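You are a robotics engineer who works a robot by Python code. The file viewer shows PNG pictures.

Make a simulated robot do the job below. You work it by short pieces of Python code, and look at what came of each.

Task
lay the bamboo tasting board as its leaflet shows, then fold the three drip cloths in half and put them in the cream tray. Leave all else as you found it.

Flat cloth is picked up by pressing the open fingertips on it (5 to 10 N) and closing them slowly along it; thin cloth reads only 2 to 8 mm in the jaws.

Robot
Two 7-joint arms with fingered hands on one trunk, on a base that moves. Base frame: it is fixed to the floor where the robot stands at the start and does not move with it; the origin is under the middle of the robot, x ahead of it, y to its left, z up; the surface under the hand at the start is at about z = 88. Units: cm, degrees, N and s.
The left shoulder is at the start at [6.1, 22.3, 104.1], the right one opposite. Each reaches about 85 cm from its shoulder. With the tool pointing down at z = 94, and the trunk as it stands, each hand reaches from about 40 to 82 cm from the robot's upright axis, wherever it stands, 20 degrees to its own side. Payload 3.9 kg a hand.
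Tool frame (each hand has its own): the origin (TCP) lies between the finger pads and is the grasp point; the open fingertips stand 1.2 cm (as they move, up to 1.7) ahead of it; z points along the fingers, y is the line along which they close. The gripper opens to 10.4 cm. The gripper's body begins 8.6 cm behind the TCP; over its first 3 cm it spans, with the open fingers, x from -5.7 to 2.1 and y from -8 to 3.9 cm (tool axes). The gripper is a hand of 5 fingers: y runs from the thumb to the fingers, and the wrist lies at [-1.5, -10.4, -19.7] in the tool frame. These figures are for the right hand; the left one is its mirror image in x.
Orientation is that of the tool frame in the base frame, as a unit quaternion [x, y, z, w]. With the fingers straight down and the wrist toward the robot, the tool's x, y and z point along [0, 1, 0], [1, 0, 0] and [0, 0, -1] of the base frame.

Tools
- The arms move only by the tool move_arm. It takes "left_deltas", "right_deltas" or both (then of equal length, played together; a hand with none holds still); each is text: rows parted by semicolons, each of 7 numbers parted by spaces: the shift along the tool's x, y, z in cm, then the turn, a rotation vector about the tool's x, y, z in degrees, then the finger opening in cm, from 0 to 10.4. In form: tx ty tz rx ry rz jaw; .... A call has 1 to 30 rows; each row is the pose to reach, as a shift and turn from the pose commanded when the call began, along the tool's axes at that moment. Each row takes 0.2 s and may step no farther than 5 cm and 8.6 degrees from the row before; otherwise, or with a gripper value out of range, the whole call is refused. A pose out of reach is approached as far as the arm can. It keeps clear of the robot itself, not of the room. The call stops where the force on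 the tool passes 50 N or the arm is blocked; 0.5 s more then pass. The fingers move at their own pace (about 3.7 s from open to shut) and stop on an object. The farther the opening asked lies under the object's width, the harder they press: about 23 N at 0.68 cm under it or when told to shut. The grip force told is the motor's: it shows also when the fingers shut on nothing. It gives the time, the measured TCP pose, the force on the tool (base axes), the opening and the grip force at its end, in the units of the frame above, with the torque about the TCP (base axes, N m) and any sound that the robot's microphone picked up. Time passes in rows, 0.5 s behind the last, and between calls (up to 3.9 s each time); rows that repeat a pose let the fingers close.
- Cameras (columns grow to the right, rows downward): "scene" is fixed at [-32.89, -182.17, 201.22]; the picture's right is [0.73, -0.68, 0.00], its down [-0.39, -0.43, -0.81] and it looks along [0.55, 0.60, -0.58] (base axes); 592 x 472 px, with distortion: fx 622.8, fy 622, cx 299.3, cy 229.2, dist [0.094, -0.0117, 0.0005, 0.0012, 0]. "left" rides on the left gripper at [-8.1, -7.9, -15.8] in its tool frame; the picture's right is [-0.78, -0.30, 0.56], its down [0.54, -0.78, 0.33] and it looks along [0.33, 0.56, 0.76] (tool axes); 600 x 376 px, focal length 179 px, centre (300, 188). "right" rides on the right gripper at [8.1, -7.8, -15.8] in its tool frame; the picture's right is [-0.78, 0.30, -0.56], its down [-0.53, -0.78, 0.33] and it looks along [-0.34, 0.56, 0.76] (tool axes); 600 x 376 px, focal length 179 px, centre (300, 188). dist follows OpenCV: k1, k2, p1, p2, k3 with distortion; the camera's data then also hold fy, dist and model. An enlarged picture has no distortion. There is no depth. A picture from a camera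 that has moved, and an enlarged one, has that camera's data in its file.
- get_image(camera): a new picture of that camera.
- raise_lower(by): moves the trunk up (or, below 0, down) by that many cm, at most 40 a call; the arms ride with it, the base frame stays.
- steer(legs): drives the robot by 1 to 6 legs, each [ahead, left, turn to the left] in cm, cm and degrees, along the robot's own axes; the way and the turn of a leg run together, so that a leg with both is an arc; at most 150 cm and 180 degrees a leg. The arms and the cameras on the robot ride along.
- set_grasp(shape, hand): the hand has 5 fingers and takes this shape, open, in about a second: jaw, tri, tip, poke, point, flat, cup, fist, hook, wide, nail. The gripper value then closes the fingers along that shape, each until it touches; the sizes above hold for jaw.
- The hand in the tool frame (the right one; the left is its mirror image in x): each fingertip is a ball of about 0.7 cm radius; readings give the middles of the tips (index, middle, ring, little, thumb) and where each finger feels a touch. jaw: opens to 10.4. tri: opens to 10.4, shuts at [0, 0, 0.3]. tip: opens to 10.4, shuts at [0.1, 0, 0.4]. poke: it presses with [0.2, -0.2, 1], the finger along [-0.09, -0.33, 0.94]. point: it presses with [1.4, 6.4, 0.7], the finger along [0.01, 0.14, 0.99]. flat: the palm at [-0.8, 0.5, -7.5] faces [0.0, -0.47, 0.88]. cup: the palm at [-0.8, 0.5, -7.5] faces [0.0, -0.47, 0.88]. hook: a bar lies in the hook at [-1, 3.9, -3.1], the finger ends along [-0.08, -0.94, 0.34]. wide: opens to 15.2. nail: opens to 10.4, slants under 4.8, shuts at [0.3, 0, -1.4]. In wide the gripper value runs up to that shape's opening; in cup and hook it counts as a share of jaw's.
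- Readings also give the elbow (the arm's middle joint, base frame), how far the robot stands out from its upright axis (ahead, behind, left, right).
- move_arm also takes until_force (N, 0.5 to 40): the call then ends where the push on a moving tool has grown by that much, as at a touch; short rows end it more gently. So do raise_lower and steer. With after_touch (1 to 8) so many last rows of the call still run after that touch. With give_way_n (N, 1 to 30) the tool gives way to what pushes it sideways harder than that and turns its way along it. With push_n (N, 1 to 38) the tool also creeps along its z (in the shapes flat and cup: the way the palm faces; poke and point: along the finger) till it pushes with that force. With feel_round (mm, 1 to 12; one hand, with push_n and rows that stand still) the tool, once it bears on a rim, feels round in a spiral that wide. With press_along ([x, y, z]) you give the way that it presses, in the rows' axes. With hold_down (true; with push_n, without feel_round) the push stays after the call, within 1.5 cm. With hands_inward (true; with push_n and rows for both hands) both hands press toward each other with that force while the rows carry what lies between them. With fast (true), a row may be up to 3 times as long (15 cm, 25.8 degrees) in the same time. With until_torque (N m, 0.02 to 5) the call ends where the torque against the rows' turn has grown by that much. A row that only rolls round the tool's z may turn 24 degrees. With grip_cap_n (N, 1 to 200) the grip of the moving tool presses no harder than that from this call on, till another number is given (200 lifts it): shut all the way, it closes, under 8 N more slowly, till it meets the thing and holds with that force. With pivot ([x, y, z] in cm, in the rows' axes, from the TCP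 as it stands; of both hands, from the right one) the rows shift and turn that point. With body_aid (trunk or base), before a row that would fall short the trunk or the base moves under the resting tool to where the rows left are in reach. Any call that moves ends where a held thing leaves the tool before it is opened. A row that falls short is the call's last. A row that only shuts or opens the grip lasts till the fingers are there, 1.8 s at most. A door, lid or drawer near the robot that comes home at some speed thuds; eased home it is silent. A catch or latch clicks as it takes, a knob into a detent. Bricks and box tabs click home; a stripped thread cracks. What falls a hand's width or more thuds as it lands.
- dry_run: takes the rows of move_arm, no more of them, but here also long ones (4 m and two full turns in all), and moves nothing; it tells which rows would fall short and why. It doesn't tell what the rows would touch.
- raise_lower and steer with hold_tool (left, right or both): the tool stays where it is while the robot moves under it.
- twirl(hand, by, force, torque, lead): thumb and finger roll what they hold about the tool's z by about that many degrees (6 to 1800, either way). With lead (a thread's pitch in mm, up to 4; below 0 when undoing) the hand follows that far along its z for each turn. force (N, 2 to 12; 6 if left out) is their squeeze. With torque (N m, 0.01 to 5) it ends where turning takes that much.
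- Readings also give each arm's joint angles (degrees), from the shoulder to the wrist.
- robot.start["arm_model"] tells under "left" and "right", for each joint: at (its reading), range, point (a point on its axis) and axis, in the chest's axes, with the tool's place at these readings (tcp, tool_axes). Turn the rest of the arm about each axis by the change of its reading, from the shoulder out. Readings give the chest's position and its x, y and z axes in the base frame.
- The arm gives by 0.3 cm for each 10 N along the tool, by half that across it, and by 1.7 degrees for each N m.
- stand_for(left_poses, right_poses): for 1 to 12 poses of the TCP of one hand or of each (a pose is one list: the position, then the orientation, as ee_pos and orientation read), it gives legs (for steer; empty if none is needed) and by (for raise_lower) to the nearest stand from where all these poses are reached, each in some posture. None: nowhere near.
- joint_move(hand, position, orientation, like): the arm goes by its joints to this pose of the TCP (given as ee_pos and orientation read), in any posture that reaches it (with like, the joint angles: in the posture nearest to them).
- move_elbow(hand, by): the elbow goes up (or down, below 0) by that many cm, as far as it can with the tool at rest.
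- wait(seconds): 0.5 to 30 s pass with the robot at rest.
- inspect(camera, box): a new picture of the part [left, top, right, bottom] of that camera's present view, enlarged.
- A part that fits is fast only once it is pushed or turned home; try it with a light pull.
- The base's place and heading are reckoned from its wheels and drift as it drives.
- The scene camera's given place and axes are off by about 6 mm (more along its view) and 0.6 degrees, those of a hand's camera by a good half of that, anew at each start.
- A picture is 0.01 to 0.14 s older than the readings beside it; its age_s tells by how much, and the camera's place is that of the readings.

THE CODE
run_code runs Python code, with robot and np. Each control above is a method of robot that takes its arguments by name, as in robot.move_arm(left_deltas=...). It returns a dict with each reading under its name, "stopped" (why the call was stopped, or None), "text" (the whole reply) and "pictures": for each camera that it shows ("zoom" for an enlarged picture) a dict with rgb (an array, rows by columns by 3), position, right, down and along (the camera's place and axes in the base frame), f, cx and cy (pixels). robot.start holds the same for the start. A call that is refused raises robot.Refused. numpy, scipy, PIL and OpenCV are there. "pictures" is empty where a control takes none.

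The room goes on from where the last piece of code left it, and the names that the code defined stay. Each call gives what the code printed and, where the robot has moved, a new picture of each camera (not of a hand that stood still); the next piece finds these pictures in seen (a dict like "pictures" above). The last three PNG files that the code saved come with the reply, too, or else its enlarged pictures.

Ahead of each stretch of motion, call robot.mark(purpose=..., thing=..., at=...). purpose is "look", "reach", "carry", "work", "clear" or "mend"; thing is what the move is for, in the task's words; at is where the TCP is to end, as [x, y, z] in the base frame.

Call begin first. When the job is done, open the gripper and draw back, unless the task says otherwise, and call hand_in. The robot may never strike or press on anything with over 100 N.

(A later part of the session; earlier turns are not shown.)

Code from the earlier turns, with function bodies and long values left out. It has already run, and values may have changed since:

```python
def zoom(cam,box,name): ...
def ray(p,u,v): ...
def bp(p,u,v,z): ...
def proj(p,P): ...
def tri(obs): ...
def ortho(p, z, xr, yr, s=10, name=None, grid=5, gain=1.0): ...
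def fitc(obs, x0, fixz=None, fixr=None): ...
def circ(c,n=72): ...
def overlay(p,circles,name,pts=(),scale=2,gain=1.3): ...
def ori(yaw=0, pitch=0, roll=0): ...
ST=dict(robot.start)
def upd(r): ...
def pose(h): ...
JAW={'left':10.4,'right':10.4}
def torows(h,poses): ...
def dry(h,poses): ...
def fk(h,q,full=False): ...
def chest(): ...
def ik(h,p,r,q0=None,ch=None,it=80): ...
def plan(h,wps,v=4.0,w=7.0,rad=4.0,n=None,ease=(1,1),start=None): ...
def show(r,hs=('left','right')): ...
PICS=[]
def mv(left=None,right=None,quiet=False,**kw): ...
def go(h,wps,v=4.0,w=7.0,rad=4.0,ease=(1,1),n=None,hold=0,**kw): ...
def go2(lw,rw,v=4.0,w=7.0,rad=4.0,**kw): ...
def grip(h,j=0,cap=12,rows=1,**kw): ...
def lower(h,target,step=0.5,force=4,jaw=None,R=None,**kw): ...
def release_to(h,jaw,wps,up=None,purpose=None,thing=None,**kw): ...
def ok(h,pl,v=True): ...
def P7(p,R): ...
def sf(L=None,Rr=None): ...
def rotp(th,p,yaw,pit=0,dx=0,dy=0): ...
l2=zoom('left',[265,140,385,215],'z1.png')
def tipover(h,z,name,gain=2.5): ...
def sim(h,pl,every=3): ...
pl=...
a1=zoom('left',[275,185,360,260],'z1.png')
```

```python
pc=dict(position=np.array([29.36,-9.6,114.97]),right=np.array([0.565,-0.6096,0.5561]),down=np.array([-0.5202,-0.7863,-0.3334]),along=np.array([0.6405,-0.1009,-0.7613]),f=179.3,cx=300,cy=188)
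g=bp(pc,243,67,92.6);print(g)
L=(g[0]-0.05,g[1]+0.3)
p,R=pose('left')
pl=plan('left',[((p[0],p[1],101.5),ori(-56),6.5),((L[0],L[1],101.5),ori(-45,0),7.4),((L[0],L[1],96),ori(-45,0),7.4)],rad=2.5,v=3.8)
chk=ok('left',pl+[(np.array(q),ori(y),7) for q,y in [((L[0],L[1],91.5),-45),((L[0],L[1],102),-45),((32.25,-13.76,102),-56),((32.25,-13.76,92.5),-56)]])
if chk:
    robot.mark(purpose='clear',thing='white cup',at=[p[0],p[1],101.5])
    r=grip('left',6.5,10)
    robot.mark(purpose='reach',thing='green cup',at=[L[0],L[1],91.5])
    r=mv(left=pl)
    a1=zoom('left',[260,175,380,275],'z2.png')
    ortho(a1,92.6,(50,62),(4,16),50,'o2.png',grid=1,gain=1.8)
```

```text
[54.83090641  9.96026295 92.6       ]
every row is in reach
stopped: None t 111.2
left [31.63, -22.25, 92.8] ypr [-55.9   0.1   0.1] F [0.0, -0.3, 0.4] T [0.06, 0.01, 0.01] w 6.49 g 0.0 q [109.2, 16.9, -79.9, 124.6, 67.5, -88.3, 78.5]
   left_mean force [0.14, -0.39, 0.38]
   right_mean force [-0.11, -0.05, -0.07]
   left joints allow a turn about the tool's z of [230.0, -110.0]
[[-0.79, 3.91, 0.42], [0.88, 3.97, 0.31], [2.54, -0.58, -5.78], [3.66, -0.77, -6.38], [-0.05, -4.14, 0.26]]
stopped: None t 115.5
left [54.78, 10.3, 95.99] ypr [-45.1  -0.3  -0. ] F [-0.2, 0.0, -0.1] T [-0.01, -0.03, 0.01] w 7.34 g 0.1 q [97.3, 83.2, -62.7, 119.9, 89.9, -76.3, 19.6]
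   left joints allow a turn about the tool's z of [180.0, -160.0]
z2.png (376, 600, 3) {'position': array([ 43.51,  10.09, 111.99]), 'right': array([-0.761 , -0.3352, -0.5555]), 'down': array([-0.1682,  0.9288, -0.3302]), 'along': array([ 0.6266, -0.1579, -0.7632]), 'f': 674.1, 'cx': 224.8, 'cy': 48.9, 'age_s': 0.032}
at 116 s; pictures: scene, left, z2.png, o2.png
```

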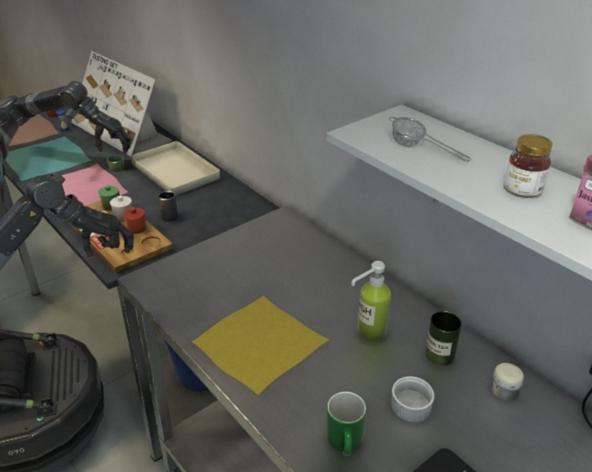

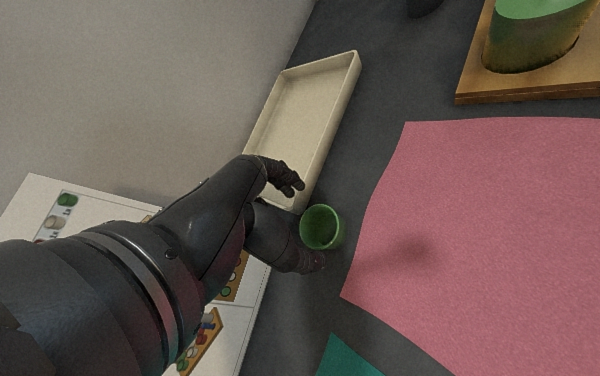

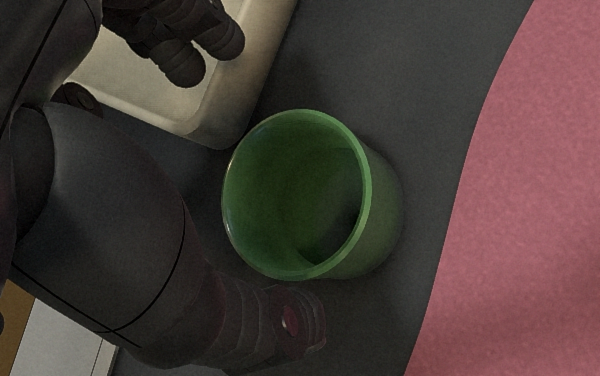

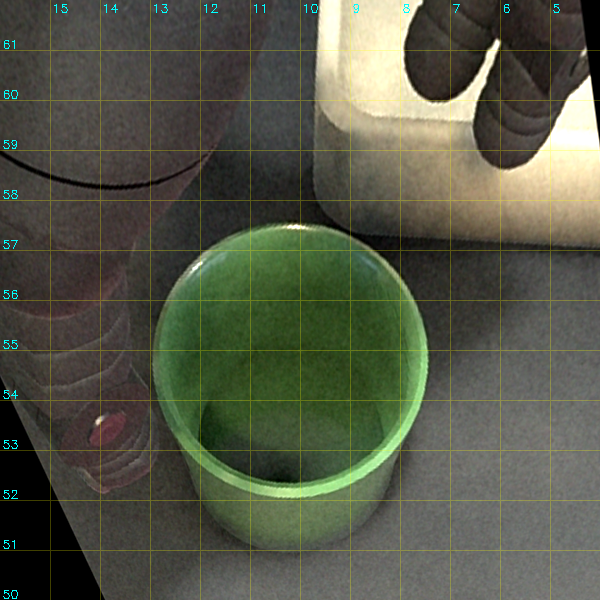

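```python
r=go('left',[((55.08,10.22,94),ori(-52),7.4),((55.08,10.22,91.5),ori(-52),7.4)],v=2,rad=1)
r=grip('left',0,10)
assert r.get('left_touch') and sum(t is not None for t in r['left_touch'])==3
p,R=pose('left')
T=(32.28,-13.76)
robot.mark(purpose='carry',thing='green cup',at=[T[0],T[1],92.9])
pl=plan('left',[((p[0],p[1],99),ori(-52),0),((T[0],T[1]+5,100.5),ori(-56),0),((T[0],T[1],99),ori(-56),0),((T[0],T[1],94.1),ori(-56),0)],v=3.5,rad=2.5)
if ok('left',pl):
    r=mv(left=pl);print(r['left_elbow'])
    a1=zoom('left',[275,185,360,260],'z1.png')
    p,R=pose('left')
    ortho(a1,90.4,(27.5,37.5),(-18.5,-8.5),70,'o2.png',grid=1,gain=2.2)
```

```text
stopped: None t 116.9
left [55.06, 10.19, 91.44] ypr [-51.9  -0.1   0.1] F [0.5, -0.3, 0.2] T [0.06, 0.08, -0.02] w 7.34 g 0.1 q [91.1, 85.5, -65.7, 119.9, 90.5, -66.9, 10.3]
   left joints allow a turn about the tool's z of [180.0, -160.0]
stopped: None t 119.1
left [55.1, 10.16, 91.44] ypr [-51.9  -0.1   0. ] F [0.3, -0.4, 0.0] T [0.04, 0.04, -0.01] w 4.79 g 10.1 q [91.1, 85.4, -65.7, 119.9, 90.5, -66.9, 10.3]
   left_mean force [0.16, -0.35, -0.05]
   left_touch [[-0.83, 2.31, 0.22], [0.79, 2.33, 0.32], None, None, [0.06, -3.21, 0.2]]
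   right_mean force [-0.16, -0.1, 0.04]
   left joints allow a turn about the tool's z of [180.0, -160.0]
[[-0.81, 2.66, 0.47], [0.86, 2.82, 0.3], [2.5, -0.77, -6.1], [3.64, -0.81, -6.67], [0.01, -3.7, 0.27]]
every row is in reach
stopped: None t 123.2
left [32.32, -13.69, 94.21] ypr [-56.2   0.3  -0.1] F [0.1, -0.4, -0.4] T [0.05, 0.01, 0.01] w 4.76 g 10.0 q [110.8, 31.6, -74.9, 138.3, 74.7, -89.0, 77.8]
   left_touch [[-0.7, 2.29, 0.36], [0.76, 2.35, 0.33], None, None, [0.16, -3.25, 0.19]]
   left joints allow a turn about the tool's z of [240.0, -140.0]
[47.8, 18.3, 109.7]
z1.png (376, 600, 3) {'position': array([ 21.14, -11.65, 110.16]), 'right': array([-0.8086, -0.1886, -0.5573]), 'down': array([ 0.0126,  0.9415, -0.3367]), 'along': array([ 0.5882, -0.2793, -0.7589]), 'f': 898.8, 'cx': 212.3, 'cy': 15.0, 'age_s': 0.029}
at 123 s; pictures: scene, left, z1.png, o2.png
```

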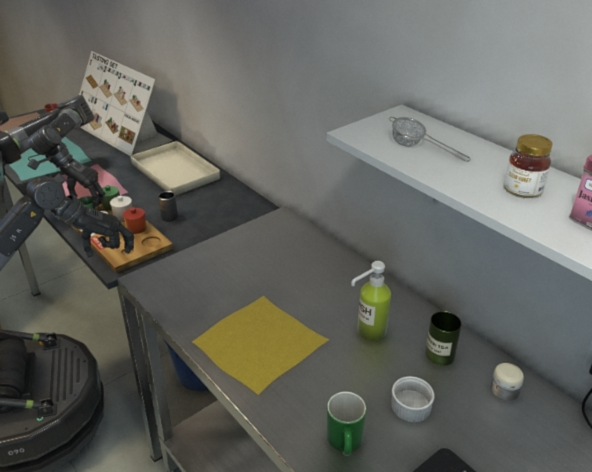

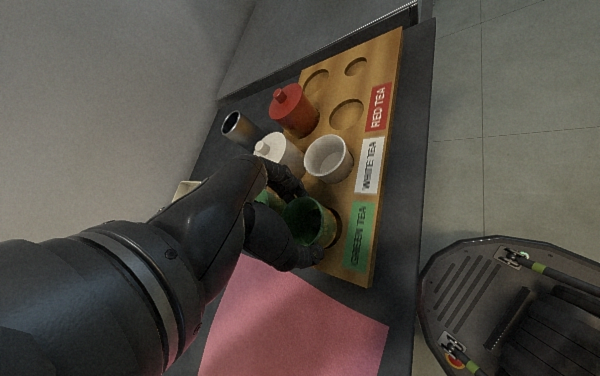

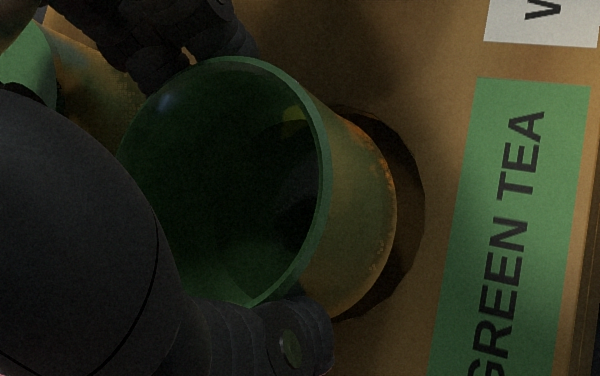

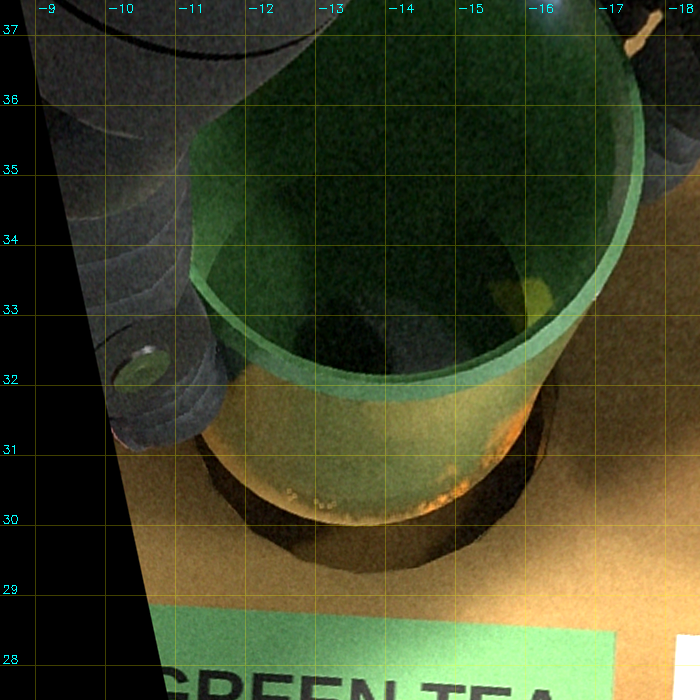

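```python
r=lower('left',(32.27,-13.9,92.4),0.35,2.5,R=ori(-56,0))
a1=zoom('left',[275,185,360,260],'z1.png')
```

```text
stopped: stopped in row 6 (left hand): the force on the tool changed by as much as was asked; the commanded pose now lies on the row's line, as far along as the tool got t 125.1
left [32.23, -13.92, 92.84] ypr [-56.2   0.2  -0.1] F [-0.3, -0.8, 0.3] T [0.13, -0.01, 0.01] w 4.71 g 10.2 q [109.1, 31.1, -76.5, 138.9, 71.9, -88.7, 78.6]
   left_touch [[-0.83, 2.37, 0.32], [0.78, 2.34, 0.41], None, None, [0.24, -3.1, 0.33]]
   left joints allow a turn about the tool's z of [240.0, -140.0]
   stopped in row 6 (left hand) the force on the tool changed by as much as was asked; the commanded pose now lies on the row's line, as far along as the tool got
z1.png (376, 600, 3) {'position': array([ 21.06, -11.89, 108.8 ]), 'right': array([-0.8088, -0.1881, -0.5572]), 'down': array([ 0.0123,  0.9418, -0.3358]), 'along': array([ 0.588 , -0.2785, -0.7594]), 'f': 898.8, 'cx': 212.3, 'cy': 15.0, 'age_s': 0.032}
at 125 s; pictures: scene, left, z1.png
```

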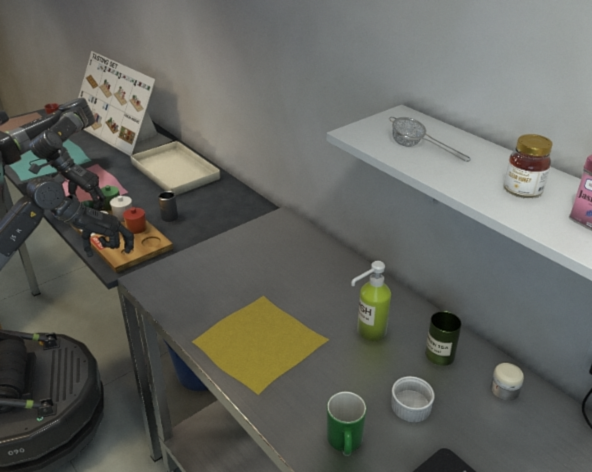

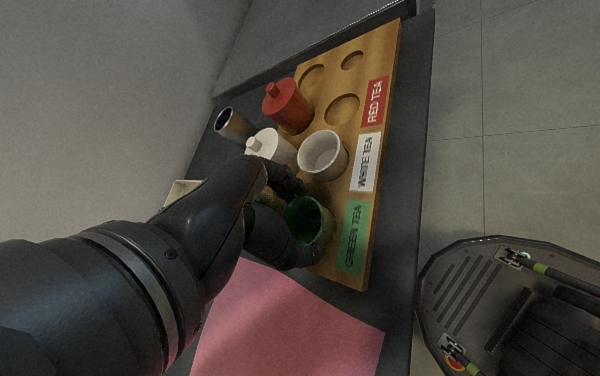

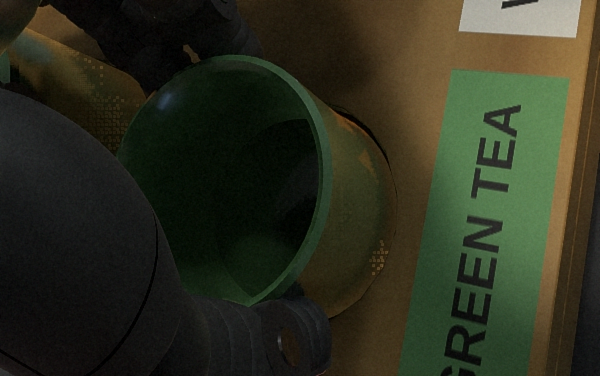

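```python
L=(58.5,68.35)
p,R=pose('left')
JAW['left']=6.5
pl=plan('left',[((p[0],p[1],101),ori(-56),6.5),((45,12,103),ori(-25),7.4),((50,55,103),ori(12),7.4),((L[0],L[1],100),ori(20),7.4),((L[0],L[1],96),ori(20),7.4)],rad=5,v=4.8)
print(len(pl));sim('left',pl,5)
chk=ok('left',pl[:28]+[(np.array([L[0],L[1],91.5]),ori(20),7)])
if chk and len(pl)<=30:
    robot.mark(purpose='clear',thing='green cup',at=[p[0],p[1],101])
    r=grip('left',6.5,10)
    robot.mark(purpose='reach',thing='red cup',at=[L[0],L[1],91.5])
    r=mv(left=pl);print(r['left_elbow'])
    a1=zoom('left',[260,175,380,275],'z2.png')
    ortho(a1,92.6,(52,64),(62,74),50,'o2.png',grid=1,gain=2)
```

```text
23
0 [ 32. -14.  94.] [111.  31. -75. 138.  75. -89.  78.] 0.0 elbow [ 48.  18. 110.] wrist [ 28.  -4. 114.]
5 [ 40.   2. 102.] [118.  63. -60. 139.  95. -99.  66.] 0.0 elbow [ 42.  35. 110.] wrist [ 33.   9. 122.]
10 [ 46.  24. 103.] [ 117.  102.  -58.  130.   95. -100.   38.] 0.0 elbow [ 25.  48. 104.] wrist [ 37.  28. 123.]
15 [ 49.  47. 103.] [116. 117. -59. 103.  83. -99.  12.] 0.0 elbow [ 17.  50. 101.] wrist [ 39.  48. 123.]
20 [ 58.  68. 100.] [108.  96. -46.  43.  59. -86. -17.] 0.0 elbow [ 28.  47. 105.] wrist [ 48.  65. 120.]
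22 [58. 68. 96.] [107. 100. -59.  43.  70. -78. -16.] 0.0 elbow [ 27.  48. 105.] wrist [ 48.  66. 116.]
every row is in reach
stopped: None t 126.6
left [32.26, -13.92, 92.83] ypr [-56.2   0.2  -0.1] F [-0.2, -0.5, 0.2] T [0.07, -0.02, 0.02] w 6.53 g 0.0 q [109.1, 31.2, -76.5, 138.9, 71.8, -88.7, 78.6]
   left_mean force [-0.23, -0.63, 0.36]
   right_mean force [-0.14, 0.04, 0.16]
   left joints allow a turn about the tool's z of [240.0, -140.0]
[[-0.89, 3.87, 0.43], [0.81, 4.03, 0.43], [2.46, -0.66, -5.87], [3.58, -0.75, -6.27], [0.0, -4.15, 0.28]]
stopped: None t 132.5
left [58.0, 68.46, 96.33] ypr [20.4 -0.1  0.3] F [0.1, -0.1, 0.1] T [0.0, 0.02, 0.01] w 7.39 g 0.1 q [106.1, 100.6, -58.2, 44.8, 70.1, -78.6, -14.5]
   left joints allow a turn about the tool's z of [10.0, -90.0]
[26.2, 48.2, 104.6]
z2.png (376, 600, 3) {'position': array([ 53.49,  58.04, 112.26]), 'right': array([-0.0092, -0.8286, -0.5598]), 'down': array([-0.9148,  0.2331, -0.33  ]), 'along': array([ 0.4039,  0.5091, -0.7601]), 'f': 674.1, 'cx': 224.8, 'cy': 48.9, 'age_s': 0.016}
at 132 s; pictures: scene, left, z2.png, o2.png
```

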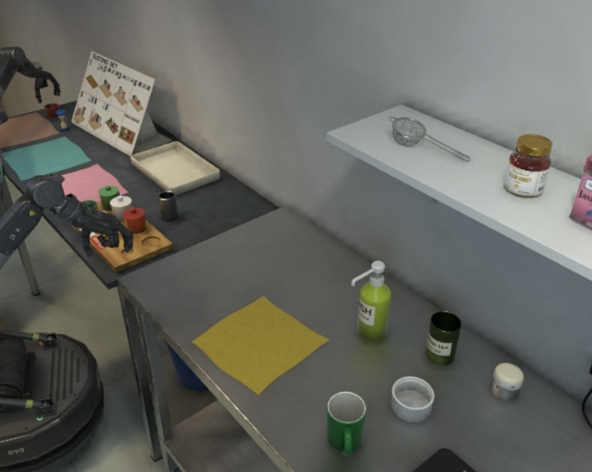

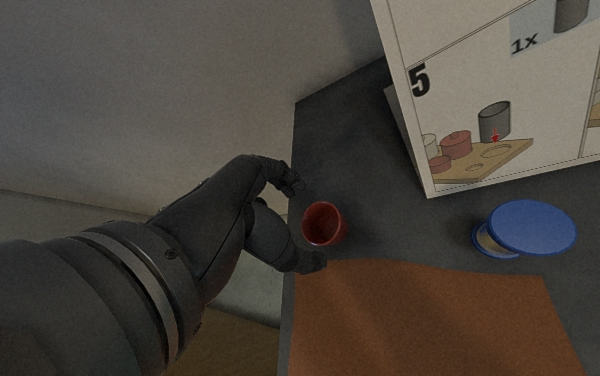

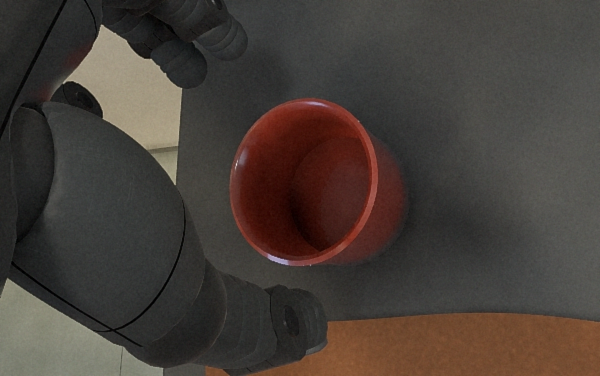

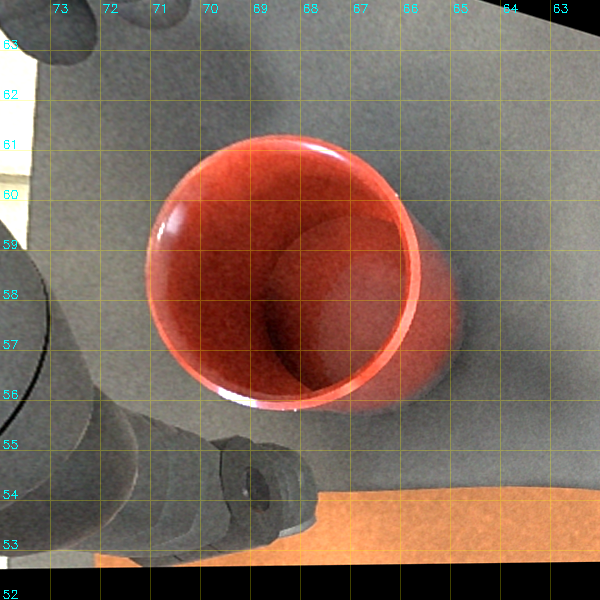

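```python
tm1=zoom('left',[455,180,595,280],'z3.png')
r=go('left',[((58.58,68.6,94),ori(20),7.4),((58.58,68.6,91.5),ori(20),7.4)],v=2,rad=1)
r=grip('left',0,10)
assert r.get('left_touch') and sum(t is not None for t in r['left_touch'])==3
p,R=pose('left')
tt=r['left_touch'];off=np.array([0,( (tt[0][1]+tt[1][1])/2+tt[4][1])/2+0.15,0]);print(off)
T=np.array([31.22,-30.7,0])-ori(-56).apply(off)
robot.mark(purpose='carry',thing='red cup',at=[T[0],T[1],92.9])
pl=plan('left',[((p[0]-.5,p[1],99),ori(20),0),((48,56,103),ori(12),0),((45,12,103),ori(-22),0),((T[0],T[1],103),ori(-56),0),((T[0],T[1],94.1),ori(-56),0)],v=4.8,rad=4)
print(len(pl))
if len(pl)<=30 and ok('left',pl):
    r=mv(left=pl);print(r['left_elbow'])
    a1=zoom('left',[275,185,360,260],'z1.png')
    ortho(a1,90.4,(26.5,36.5),(-35.5,-25.5),70,'o2.png',grid=1,gain=2.2)
```

```text
z3.png (376, 600, 3) {'position': array([ 53.49,  58.04, 112.26]), 'right': array([-0.0092, -0.8286, -0.5598]), 'down': array([-0.9148,  0.2331, -0.33  ]), 'along': array([ 0.4039,  0.5091, -0.7601]), 'f': 674.1, 'cx': -528.0, 'cy': 30.1, 'age_s': 0.016}
stopped: None t 133.8
left [58.6, 68.59, 91.52] ypr [20.   0.1 -0.3] F [0.3, -0.2, 0.1] T [0.02, 0.05, 0.02] w 7.39 g 0.0 q [107.3, 103.5, -73.1, 46.1, 80.9, -69.5, -13.9]
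   left joints allow a turn about the tool's z of [20.0, -100.0]
stopped: None t 135.8
left [58.59, 68.6, 91.52] ypr [20.   0.1 -0.3] F [0.1, -0.1, 0.1] T [0.01, 0.02, 0.0] w 4.85 g 10.4 q [107.3, 103.5, -73.0, 46.1, 80.9, -69.5, -13.9]
   left_mean force [0.17, -0.29, 0.11]
   left_touch [[-0.73, 2.55, 0.31], [0.85, 2.62, 0.33], None, None, [-0.07, -2.86, 0.17]]
   right_mean force [-0.13, 0.14, 0.2]
   left joints allow a turn about the tool's z of [20.0, -100.0]
[[-0.84, 2.85, 0.36], [0.9, 3.0, 0.38], [2.5, -0.68, -6.12], [3.62, -0.83, -6.62], [-0.08, -3.42, 0.26]]
[0.     0.0125 0.    ]
27
every row is in reach
stopped: None t 142.5
left [31.22, -30.7, 93.71] ypr [-56.   -0.6   0.3] F [0.3, -0.5, -0.5] T [0.05, 0.04, -0.01] w 4.82 g 9.8 q [111.8, 4.3, -82.6, 106.3, 68.1, -84.4, 74.2]
   left_touch [[-0.7, 2.61, 0.31], [0.87, 2.59, 0.28], None, None, [-0.02, -2.85, 0.19]]
   left joints allow a turn about the tool's z of [160.0, -80.0]
[44.41, 3.2, 110.8]
z1.png (376, 600, 3) {'position': array([ 20.11, -28.92, 109.73]), 'right': array([-0.8099, -0.1819, -0.5576]), 'down': array([ 0.0093,  0.9466, -0.3223]), 'along': array([ 0.5864, -0.2663, -0.765 ]), 'f': 898.8, 'cx': 212.3, 'cy': 15.0, 'age_s': 0.016}
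at 142 s; pictures: scene, left, z3.png, z1.png, o2.png
```

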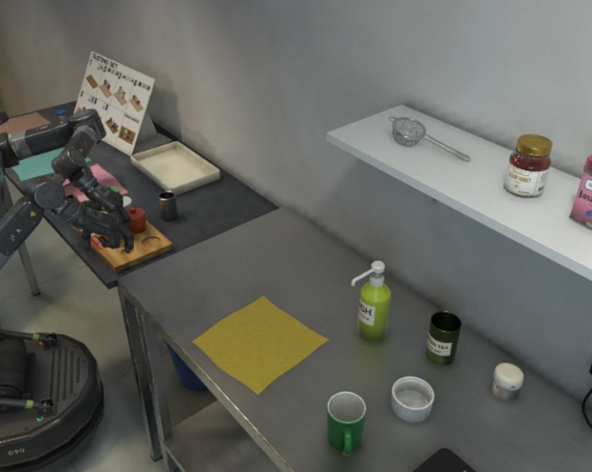

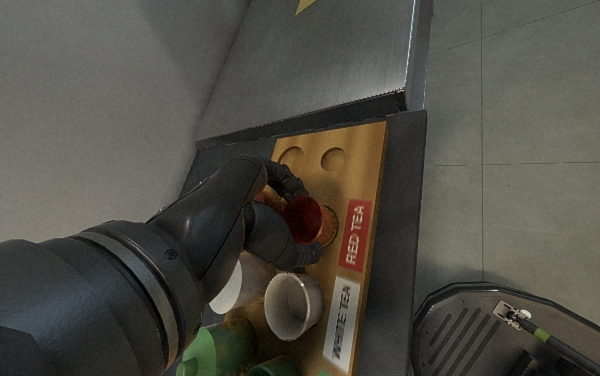

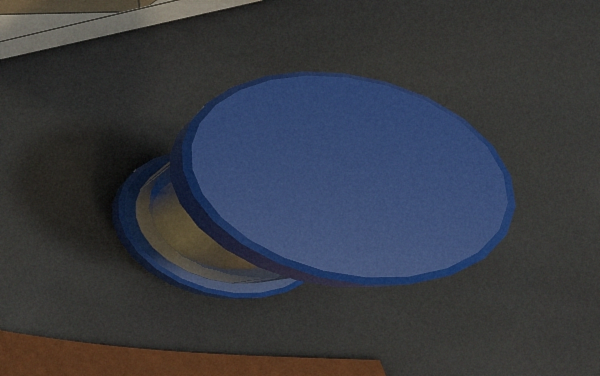

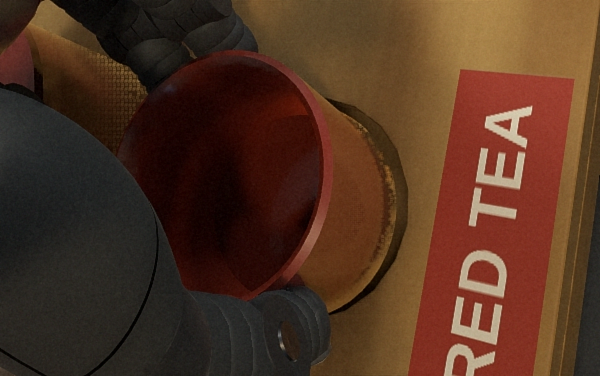

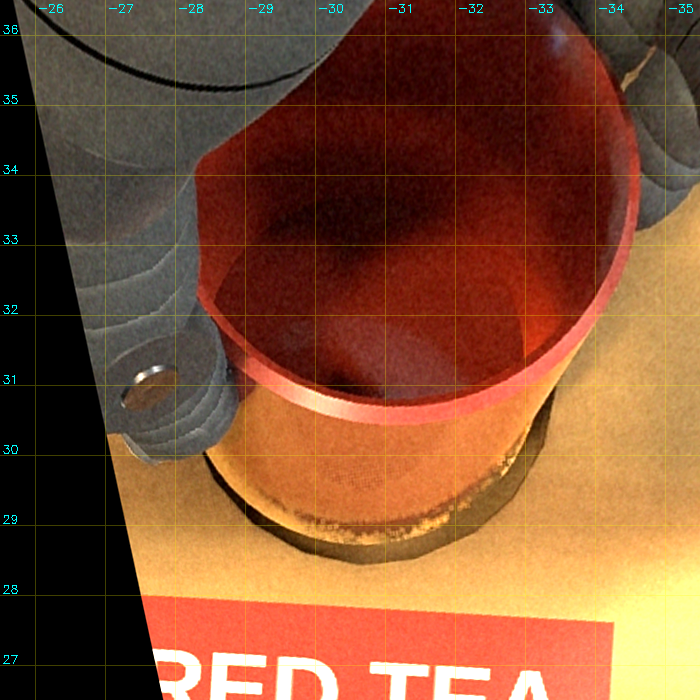

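```python
r=lower('left',(31.25,-30.78,92.4),0.35,2.5,R=ori(-56,-0.3))
a1=zoom('left',[275,185,360,260],'z1.png')
print(fitc([(tm1,[(183,150),(230,88),(310,72),(400,92),(480,145),(514,205),(470,268),(385,285),(280,268),(210,215)]),(l2,[(391,155),(405,120),(445,105),(480,118),(492,155),(478,185),(440,197),(405,185)])],(55.5,52.5,96,1.6)))
ra=robot.get_image(camera='right')['pictures']['right']
ortho(ra,90.4,(24,50),(-48,-26),30,'o1.png',grid=1,gain=1.4)
```

```text
stopped: stopped in row 4 (left hand): the force on the tool changed by as much as was asked; the commanded pose now lies on the row's line, as far along as the tool got t 143.9
left [31.29, -30.83, 92.88] ypr [-56.   -0.   -0.1] F [0.0, -0.7, 1.6] T [0.08, 0.02, 0.0] w 4.77 g 9.9 q [110.7, 4.6, -83.3, 107.0, 66.4, -83.6, 74.9]
   left_touch [[-0.71, 2.47, 0.25], [0.75, 2.53, 0.44], None, None, [-0.02, -2.85, 0.29]]
   left joints allow a turn about the tool's z of [160.0, -80.0]
   stopped in row 4 (left hand) the force on the tool changed by as much as was asked; the commanded pose now lies on the row's line, as far along as the tool got
z1.png (376, 600, 3) {'position': array([ 20.16, -28.87, 108.86]), 'right': array([-0.8098, -0.1879, -0.5559]), 'down': array([ 0.0098,  0.9429, -0.3329]), 'along': array([ 0.5867, -0.2751, -0.7616]), 'f': 898.8, 'cx': 212.3, 'cy': 15.0, 'age_s': 0.035}
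(array([55.72, 52.53, 95.32,  1.71]), 0.108)
at 144 s; pictures: scene, left, z1.png, o1.png
```

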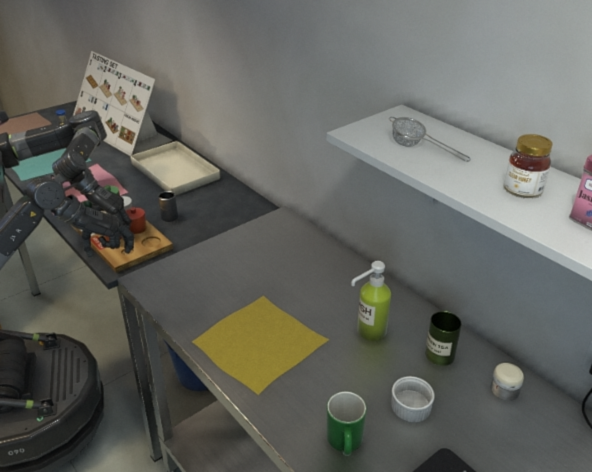

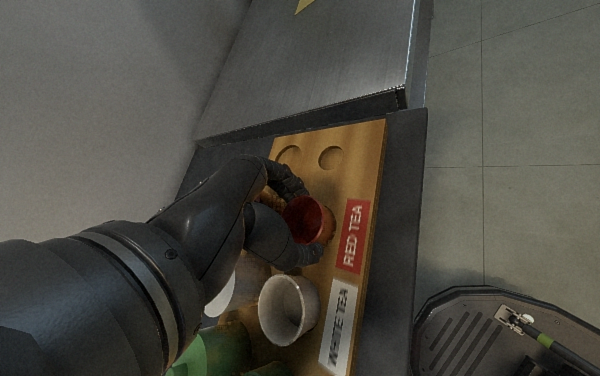

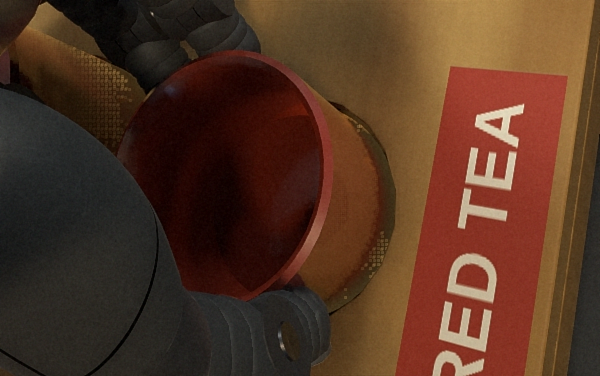

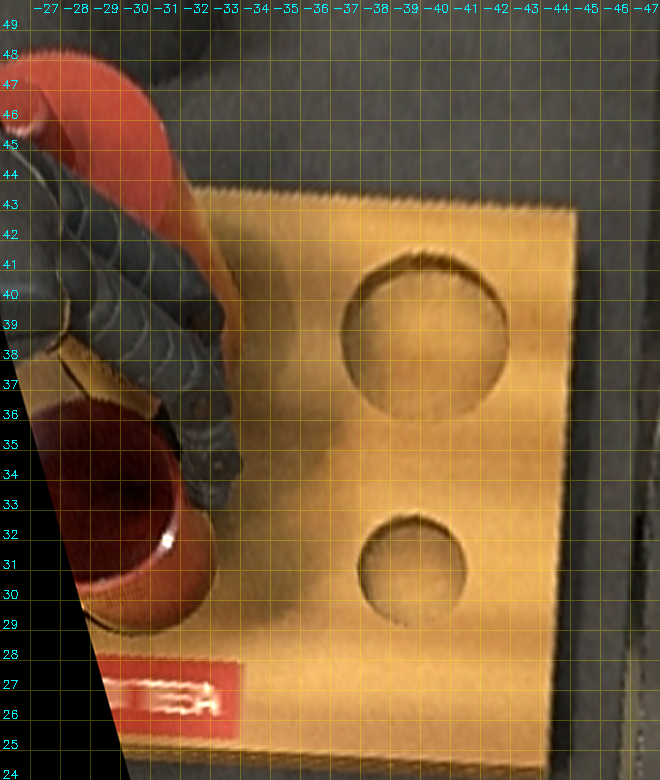

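```python
p,R=pose('left')
TM=(55.7,52.75);JG=(51.6,-29.8)
JAW['left']=6.5
pl=plan('left',[((p[0],p[1],103),ori(-56),6.5),((44,10,104),ori(-25),5.4),((50,48,103),ori(0),5.4),((TM[0],TM[1],101.5),ori(0),5.4),((TM[0],TM[1],98.5),ori(0),5.4)],rad=4,v=4.8)
n=len(pl);print(n)
pr=plan('right',[((40,-42,106),ori(-20),7.8),((JG[0],JG[1],103),ori(-15),7.8),((JG[0],JG[1],99.5),ori(-15),7.8)],rad=4,v=4.5)
p0,r0=pose('right');pr=[(p0,r0,7.8)]*(n-len(pr))+pr
d=robot.dry_run(left_deltas=torows('left',pl),right_deltas=torows('right',pr));print(d['text'])
if 'short' not in d['text']:
    robot.mark(purpose='clear',thing='red cup',at=[p[0],p[1],103])
    r=grip('left',6.5,10)
    robot.mark(purpose='reach',thing='steel jug and sand timer',at=[JG[0],JG[1],94.3])
    r=mv(left=pl,right=pr);print(r['left_elbow'],r['right_elbow'])
    a1=zoom('left',[260,175,380,275],'z2.png')
    ortho(a1,95.9,(50,62),(47,59),50,'o1.png',grid=1,gain=2)
    a2=zoom('right',[225,175,345,275],'z2.png')
    ortho(a2,96.5,(46,57),(-35,-24),50,'o2.png',grid=1,gain=2)
```

```text
23
right hand would fall short: row 20, 21, 22, 23 (row 20: joint 2 at its end (1 is at the shoulder); short by 2.6 cm and 1.0 degrees; another posture of the arm reaches the last pose; with body_aid the robot looks for a place from which the rows are in reach)
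left fingertips at the last pose, as now bent (base frame): [[58.5, 51.9, 97.9], [58.6, 53.7, 97.9], [55.2, 55.3, 104.9], [55.1, 56.5, 105.4], [52.1, 52.8, 98.0]]
right fingertips at the last pose, as now bent (base frame): [[56.1, -29.9, 99.2], [55.6, -31.6, 99.2], [50.3, -31.9, 105.2], [49.9, -32.9, 105.8], [47.2, -28.5, 99.3]]
at 144 s; pictures: scene
```

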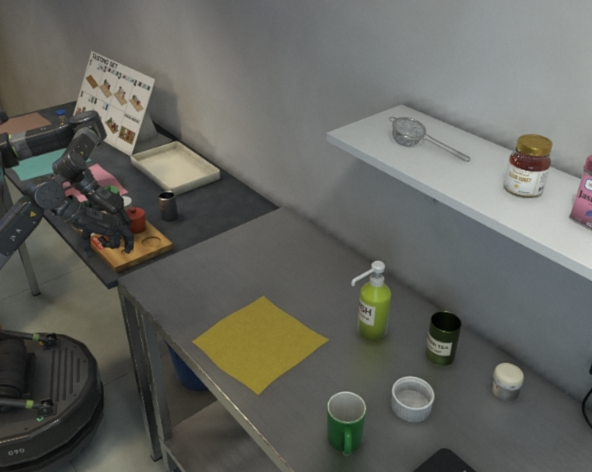

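```python
for yw in (0,10,20):
    print(yw,end=' ');ok('right',plan('right',[((40,-42,106),ori(-10),7.8),((JG[0],JG[1],103),ori(yw),7.8),((JG[0],JG[1],94.3),ori(yw),7.8)],rad=4,v=4.5))
qt,e=ik('right',(JG[0],JG[1],106),ori(-10),q0=[115,45,-70,100,85,-85,45]);print(np.round(qt),e)
q0=np.array(ST['right_joint angles']);c,C=chest()
for s in np.linspace(0,1,11):
    q=q0+(qt-q0)*s;P,T,pts,ax=fk('right',q,True)
    print(round(s,1),np.round(c+C@P),'z',np.round((C@T)[:,2],2),'elbow',np.round(c+C@pts[3]))
```

```text
0 right hand would fall short: row 10, 11, 12, 13, 14 (row 10: joint 2 at its end (1 is at the shoulder); short by 1.3 cm and 1.0 degrees; another posture of the arm reaches the last pose; with body_aid the robot looks for a place from which the rows are in reach)
10 right hand would fall short: row 10, 11, 12, 13, 14 (row 10: joint 2 at its end (1 is at the shoulder); short by 0.9 cm and 1.0 degrees; another posture of the arm reaches the last pose; with body_aid the robot looks for a place from which the rows are in reach)
20 right hand would fall short: row 10, 11, 12, 13, 14 (row 10: joint 2 at its end (1 is at the shoulder); short by 1.2 cm and 2.0 degrees; another posture of the arm reaches the last pose; with body_aid the robot looks for a place from which the rows are in reach)
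[118.  21. -76.  80.  77. -85.  43.] 0.0017570916819062742
0.0 [ 19. -56. 106.] z [ 0.01 -0.   -1.  ] elbow [-17. -53. 109.]
0.1 [ 17. -59. 104.] z [ 0.09  0.13 -0.99] elbow [-18. -53. 105.]
0.2 [ 18. -60. 100.] z [ 0.17  0.27 -0.95] elbow [-17. -53. 100.]
0.3 [ 21. -60.  97.] z [ 0.22  0.39 -0.89] elbow [-14. -53.  97.]
0.4 [ 26. -58.  96.] z [ 0.22  0.49 -0.84] elbow [-10. -54.  94.]
0.5 [ 32. -54.  95.] z [ 0.19  0.56 -0.81] elbow [ -5. -54.  93.]
0.6 [ 38. -49.  96.] z [ 0.13  0.57 -0.81] elbow [  1. -54.  94.]
0.7 [ 43. -43.  98.] z [ 0.06  0.53 -0.85] elbow [  7. -53.  97.]
0.8 [ 47. -38. 101.] z [ 0.    0.41 -0.91] elbow [ 12. -51. 102.]
0.9 [ 50. -33. 103.] z [-0.02  0.23 -0.97] elbow [ 16. -48. 108.]
1.0 [ 52. -30. 106.] z [ 0. -0. -1.] elbow [ 18. -45. 114.]
at 144 s; pictures: scene
```

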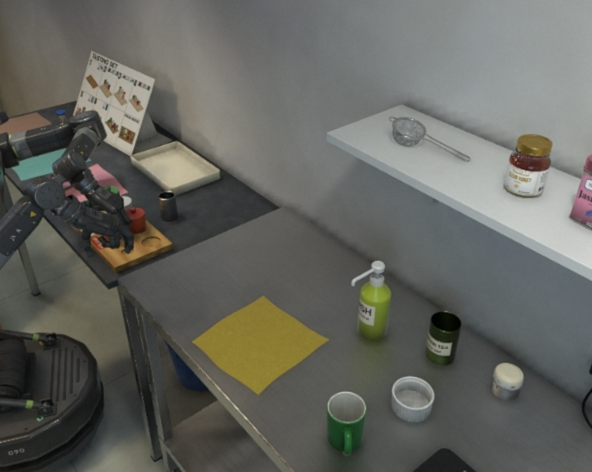

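```python
p,R=pose('left');JAW['left']=6.5
pl=plan('left',[((p[0],p[1],102.5),ori(-56),6.5),((JG[0],JG[1],102.5),ori(-50),7.6),((JG[0],JG[1],99.5),ori(-50),7.6)],rad=2.5,v=3.8)
chk=ok('left',pl+[(np.array(q),ori(y),7) for q,y in [((JG[0],JG[1],94.3),-50),((JG[0],JG[1],99),-50),((48,-40,99),-54),((38.6,-40.1,99),-56),((38.6,-40.1,95.3),-56),((38.6,-40.1,103),-56),((30.8,-39.8,103),-56),((30.8,-39.8,94.5),-56)]])
if chk:
    robot.mark(purpose='clear',thing='red cup',at=[p[0],p[1],102.5])
    r=grip('left',6.5,10)
    robot.mark(purpose='reach',thing='steel jug',at=[JG[0],JG[1],94.3])
    r=mv(left=pl);print(r['left_elbow'])
    a1=zoom('left',[260,175,380,275],'z2.png')
    ortho(a1,96.5,(46,57),(-35,-24),50,'o2.png',grid=1,gain=2)
```

```text
every row is in reach
stopped: None t 145.4
left [31.31, -30.82, 92.84] ypr [-56.   -0.1  -0.1] F [0.2, -0.2, 0.6] T [0.06, 0.04, -0.01] w 6.43 g 0.1 q [110.7, 4.6, -83.4, 107.0, 66.4, -83.6, 74.9]
   left_mean force [0.13, -0.39, 1.01]
   right_mean force [-0.04, 0.14, 0.04]
   left joints allow a turn about the tool's z of [160.0, -80.0]
[[-0.76, 3.99, 0.44], [0.93, 3.92, 0.39], [2.51, -0.69, -5.76], [3.67, -0.79, -6.39], [-0.02, -4.12, 0.32]]
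stopped: None t 148.0
left [51.58, -29.66, 99.48] ypr [-50.1   0.3   0. ] F [0.3, -0.1, 0.3] T [0.03, 0.04, -0.01] w 7.49 g 0.2 q [111.5, 14.4, -77.8, 80.6, 72.6, -79.2, 43.8]
   left joints allow a turn about the tool's z of [90.0, -90.0]
[46.5, 8.6, 110.6]
z2.png (376, 600, 3) {'position': array([ 40.26, -28.83, 115.43]), 'right': array([-0.7845, -0.2711, -0.5578]), 'down': array([-0.0862,  0.9384, -0.3348]), 'along': array([ 0.6141, -0.2146, -0.7595]), 'f': 674.1, 'cx': 224.8, 'cy': 48.9, 'age_s': 0.017}
at 148 s; pictures: scene, left, z2.png, o2.png
```

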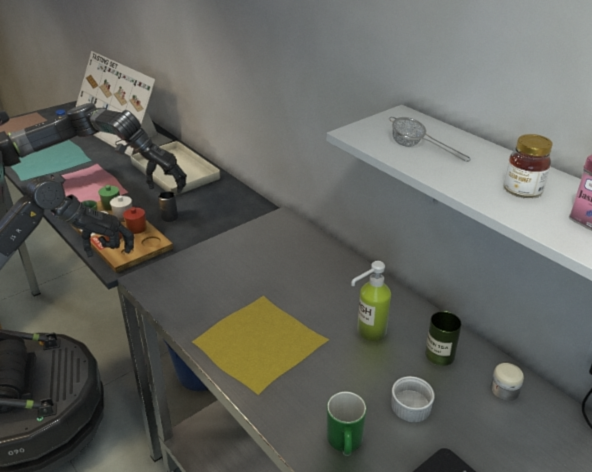

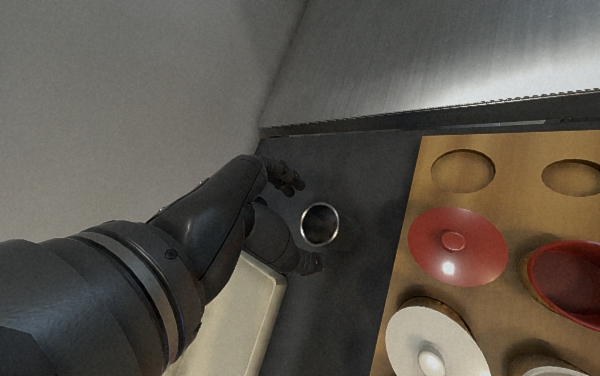

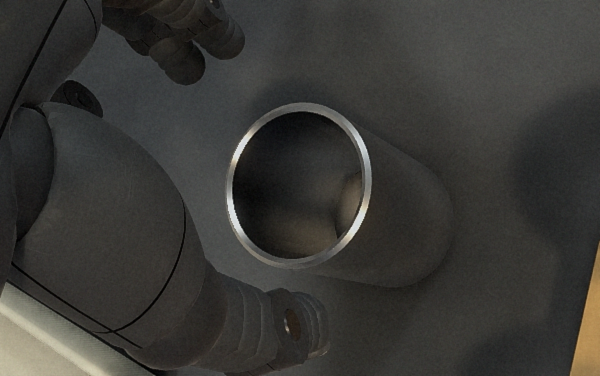

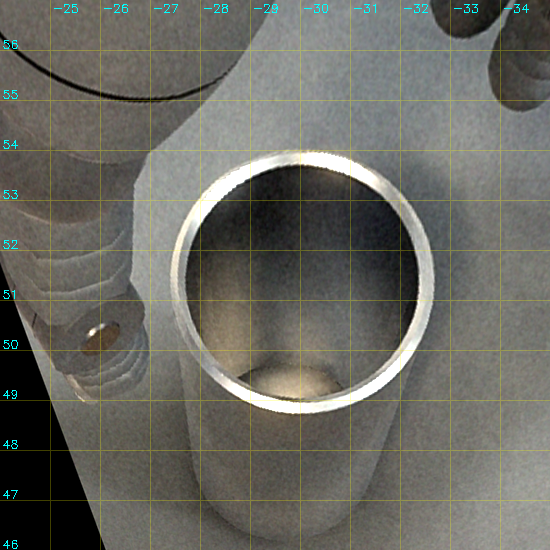

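```python
r=go('left',[((51.62,-30.0,97.5),ori(-50),7.6),((51.62,-30.0,94.2),ori(-50),7.6)],v=2.2,rad=1)
r=grip('left',0,14)
assert r.get('left_touch') and sum(t is not None for t in r['left_touch'])==3
p,R=pose('left')
tt=r['left_touch'];off=np.array([0,( (tt[0][1]+tt[1][1])/2+tt[4][1])/2+0.15,0]);print(off)
T=np.array([38.42,-40.35,0])-ori(-56).apply(off)
robot.mark(purpose='carry',thing='steel jug',at=[T[0],T[1],95.6])
pl=plan('left',[((p[0],p[1],99.5),ori(-50),0),((47.5,-40.3,99.5),ori(-54),0),((T[0],T[1],99.5),ori(-56),0),((T[0],T[1],96.8),ori(-56),0)],v=3.3,rad=4)
if ok('left',pl):
    r=mv(left=pl);print(r['left_elbow'])
    a1=zoom('left',[280,185,375,265],'z1.png')
    ortho(a1,90.4,(33.5,43.5),(-45,-35),70,'o2.png',grid=1,gain=2)
    p,R=pose('left')
    ortho(a1,p[2]+2.3,(33.5,43.5),(-45,-35),70,'o1.png',grid=1,gain=2)
```

```text
stopped: None t 149.4
left [51.62, -30.04, 94.22] ypr [-49.7  -0.4   0. ] F [0.1, -0.4, 0.3] T [0.07, 0.02, 0.01] w 7.49 g 0.1 q [106.9, 15.0, -81.1, 83.1, 68.7, -75.4, 47.0]
   left joints allow a turn about the tool's z of [90.0, -100.0]
stopped: None t 151.5
left [51.61, -30.02, 94.22] ypr [-49.7  -0.4   0. ] F [0.3, -0.2, 0.5] T [0.08, 0.09, -0.01] w 4.46 g 14.0 q [106.9, 15.0, -81.1, 83.1, 68.7, -75.5, 46.9]
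   left_mean force [-0.08, -0.28, 0.5]
   left_touch [[-0.75, 2.36, 0.42], [0.57, 2.33, 0.38], None, None, [-0.04, -2.87, 0.35]]
   right_mean force [-0.17, 0.19, 0.2]
   left joints allow a turn about the tool's z of [90.0, -100.0]
[[-0.88, 2.69, 0.34], [0.88, 2.66, 0.45], [2.51, -0.7, -5.97], [3.6, -0.79, -6.59], [-0.03, -3.44, 0.25]]
[ 0.     -0.1125  0.    ]
every row is in reach
stopped: None t 154.1
left [38.45, -40.45, 96.88] ypr [-56.2   0.2  -0.1] F [0.2, -0.1, -1.5] T [-0.02, 0.02, -0.01] w 4.43 g 14.1 q [117.0, -5.3, -87.6, 74.4, 76.1, -72.0, 54.8]
   left_touch [[-0.61, 2.26, 0.38], [0.7, 2.34, 0.44], None, None, [-0.09, -2.9, 0.27]]
   left joints allow a turn about the tool's z of [80.0, -40.0]
[41.0, -1.2, 113.5]
z1.png (376, 600, 3) {'position': array([ 27.29, -38.4 , 112.85]), 'right': array([-0.8093, -0.1873, -0.5567]), 'down': array([ 0.0136,  0.9415, -0.3366]), 'along': array([ 0.5873, -0.28  , -0.7594]), 'f': 842.7, 'cx': 170.8, 'cy': 14.1, 'age_s': 0.035}
at 154 s; pictures: scene, left, z1.png, o2.png, o1.png
```

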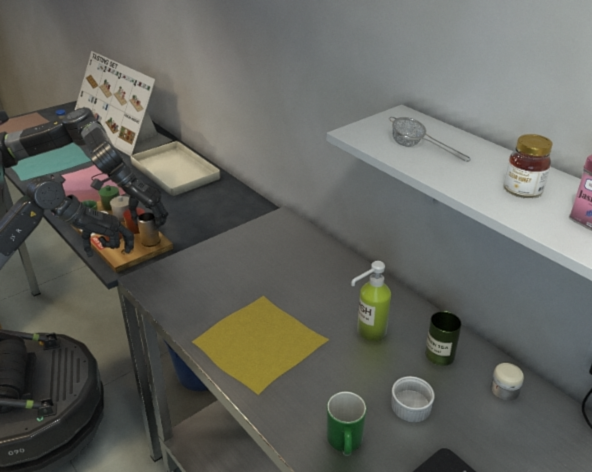

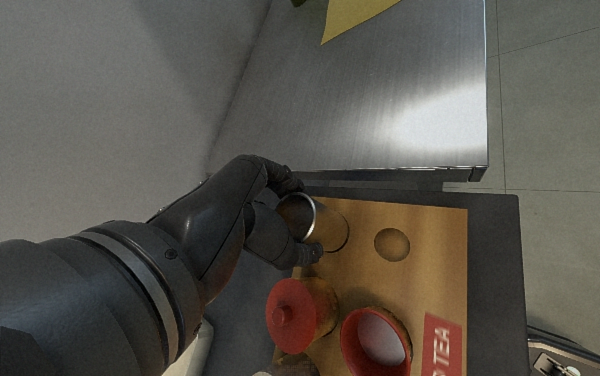

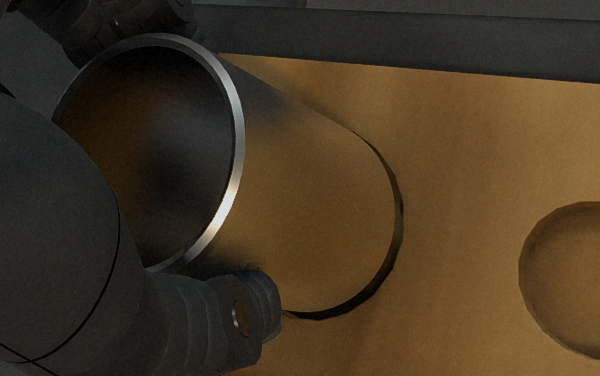

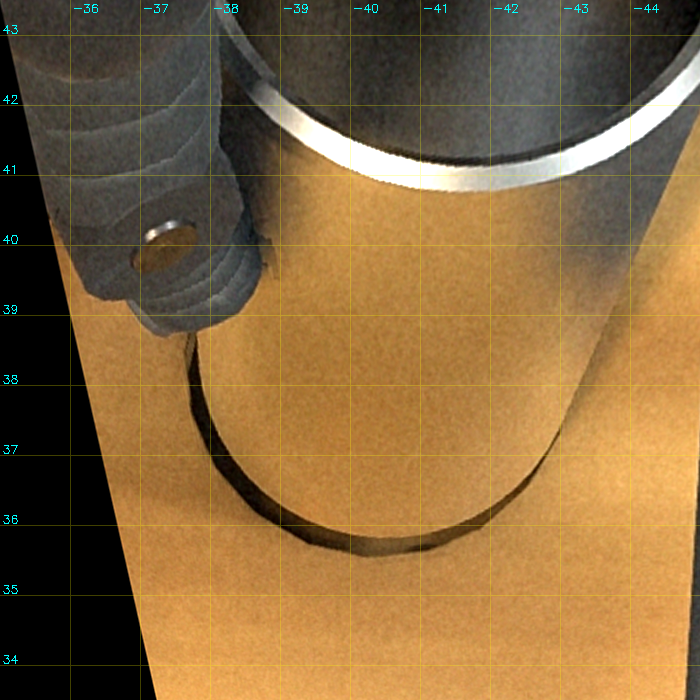

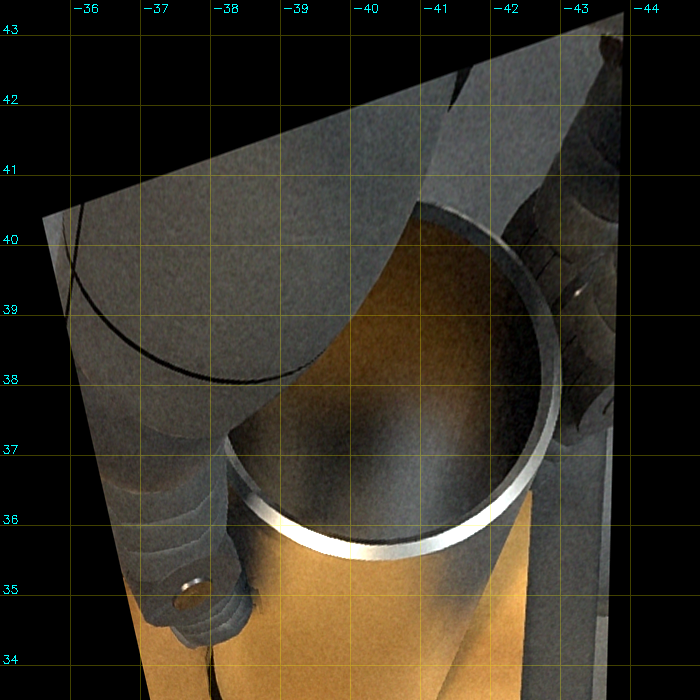

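```python
r=lower('left',(38.6,-40.42,95.1),0.35,3,R=ori(-56,0))
a1=zoom('left',[280,185,420,275],'z1.png')
ortho(a1,90.4,(27,42),(-45,-35),55,'o2.png',grid=1,gain=1.6)
```

```text
stopped: stopped in row 6 (left hand): the force on the tool changed by as much as was asked; the commanded pose now lies on the row's line, as far along as the tool got t 155.8
left [38.65, -40.43, 95.63] ypr [-56.2   0.1  -0.1] F [0.2, -0.5, 0.2] T [0.08, 0.02, 0.0] w 4.42 g 14.0 q [115.7, -5.1, -88.2, 75.0, 74.9, -71.3, 55.2]
   left_touch [[-0.72, 2.12, 0.38], [0.62, 2.29, 0.31], None, None, [0.0, -3.0, 0.39]]
   left joints allow a turn about the tool's z of [80.0, -40.0]
   stopped in row 6 (left hand) the force on the tool changed by as much as was asked; the commanded pose now lies on the row's line, as far along as the tool got
z1.png (376, 600, 3) {'position': array([ 27.51, -38.38, 111.6 ]), 'right': array([-0.8102, -0.1859, -0.5558]), 'down': array([ 0.014 ,  0.942 , -0.3354]), 'along': array([ 0.586 , -0.2796, -0.7605]), 'f': 749.0, 'cx': 91.1, 'cy': 12.5, 'age_s': 0.025}
at 156 s; pictures: scene, left, z1.png, o2.png
```

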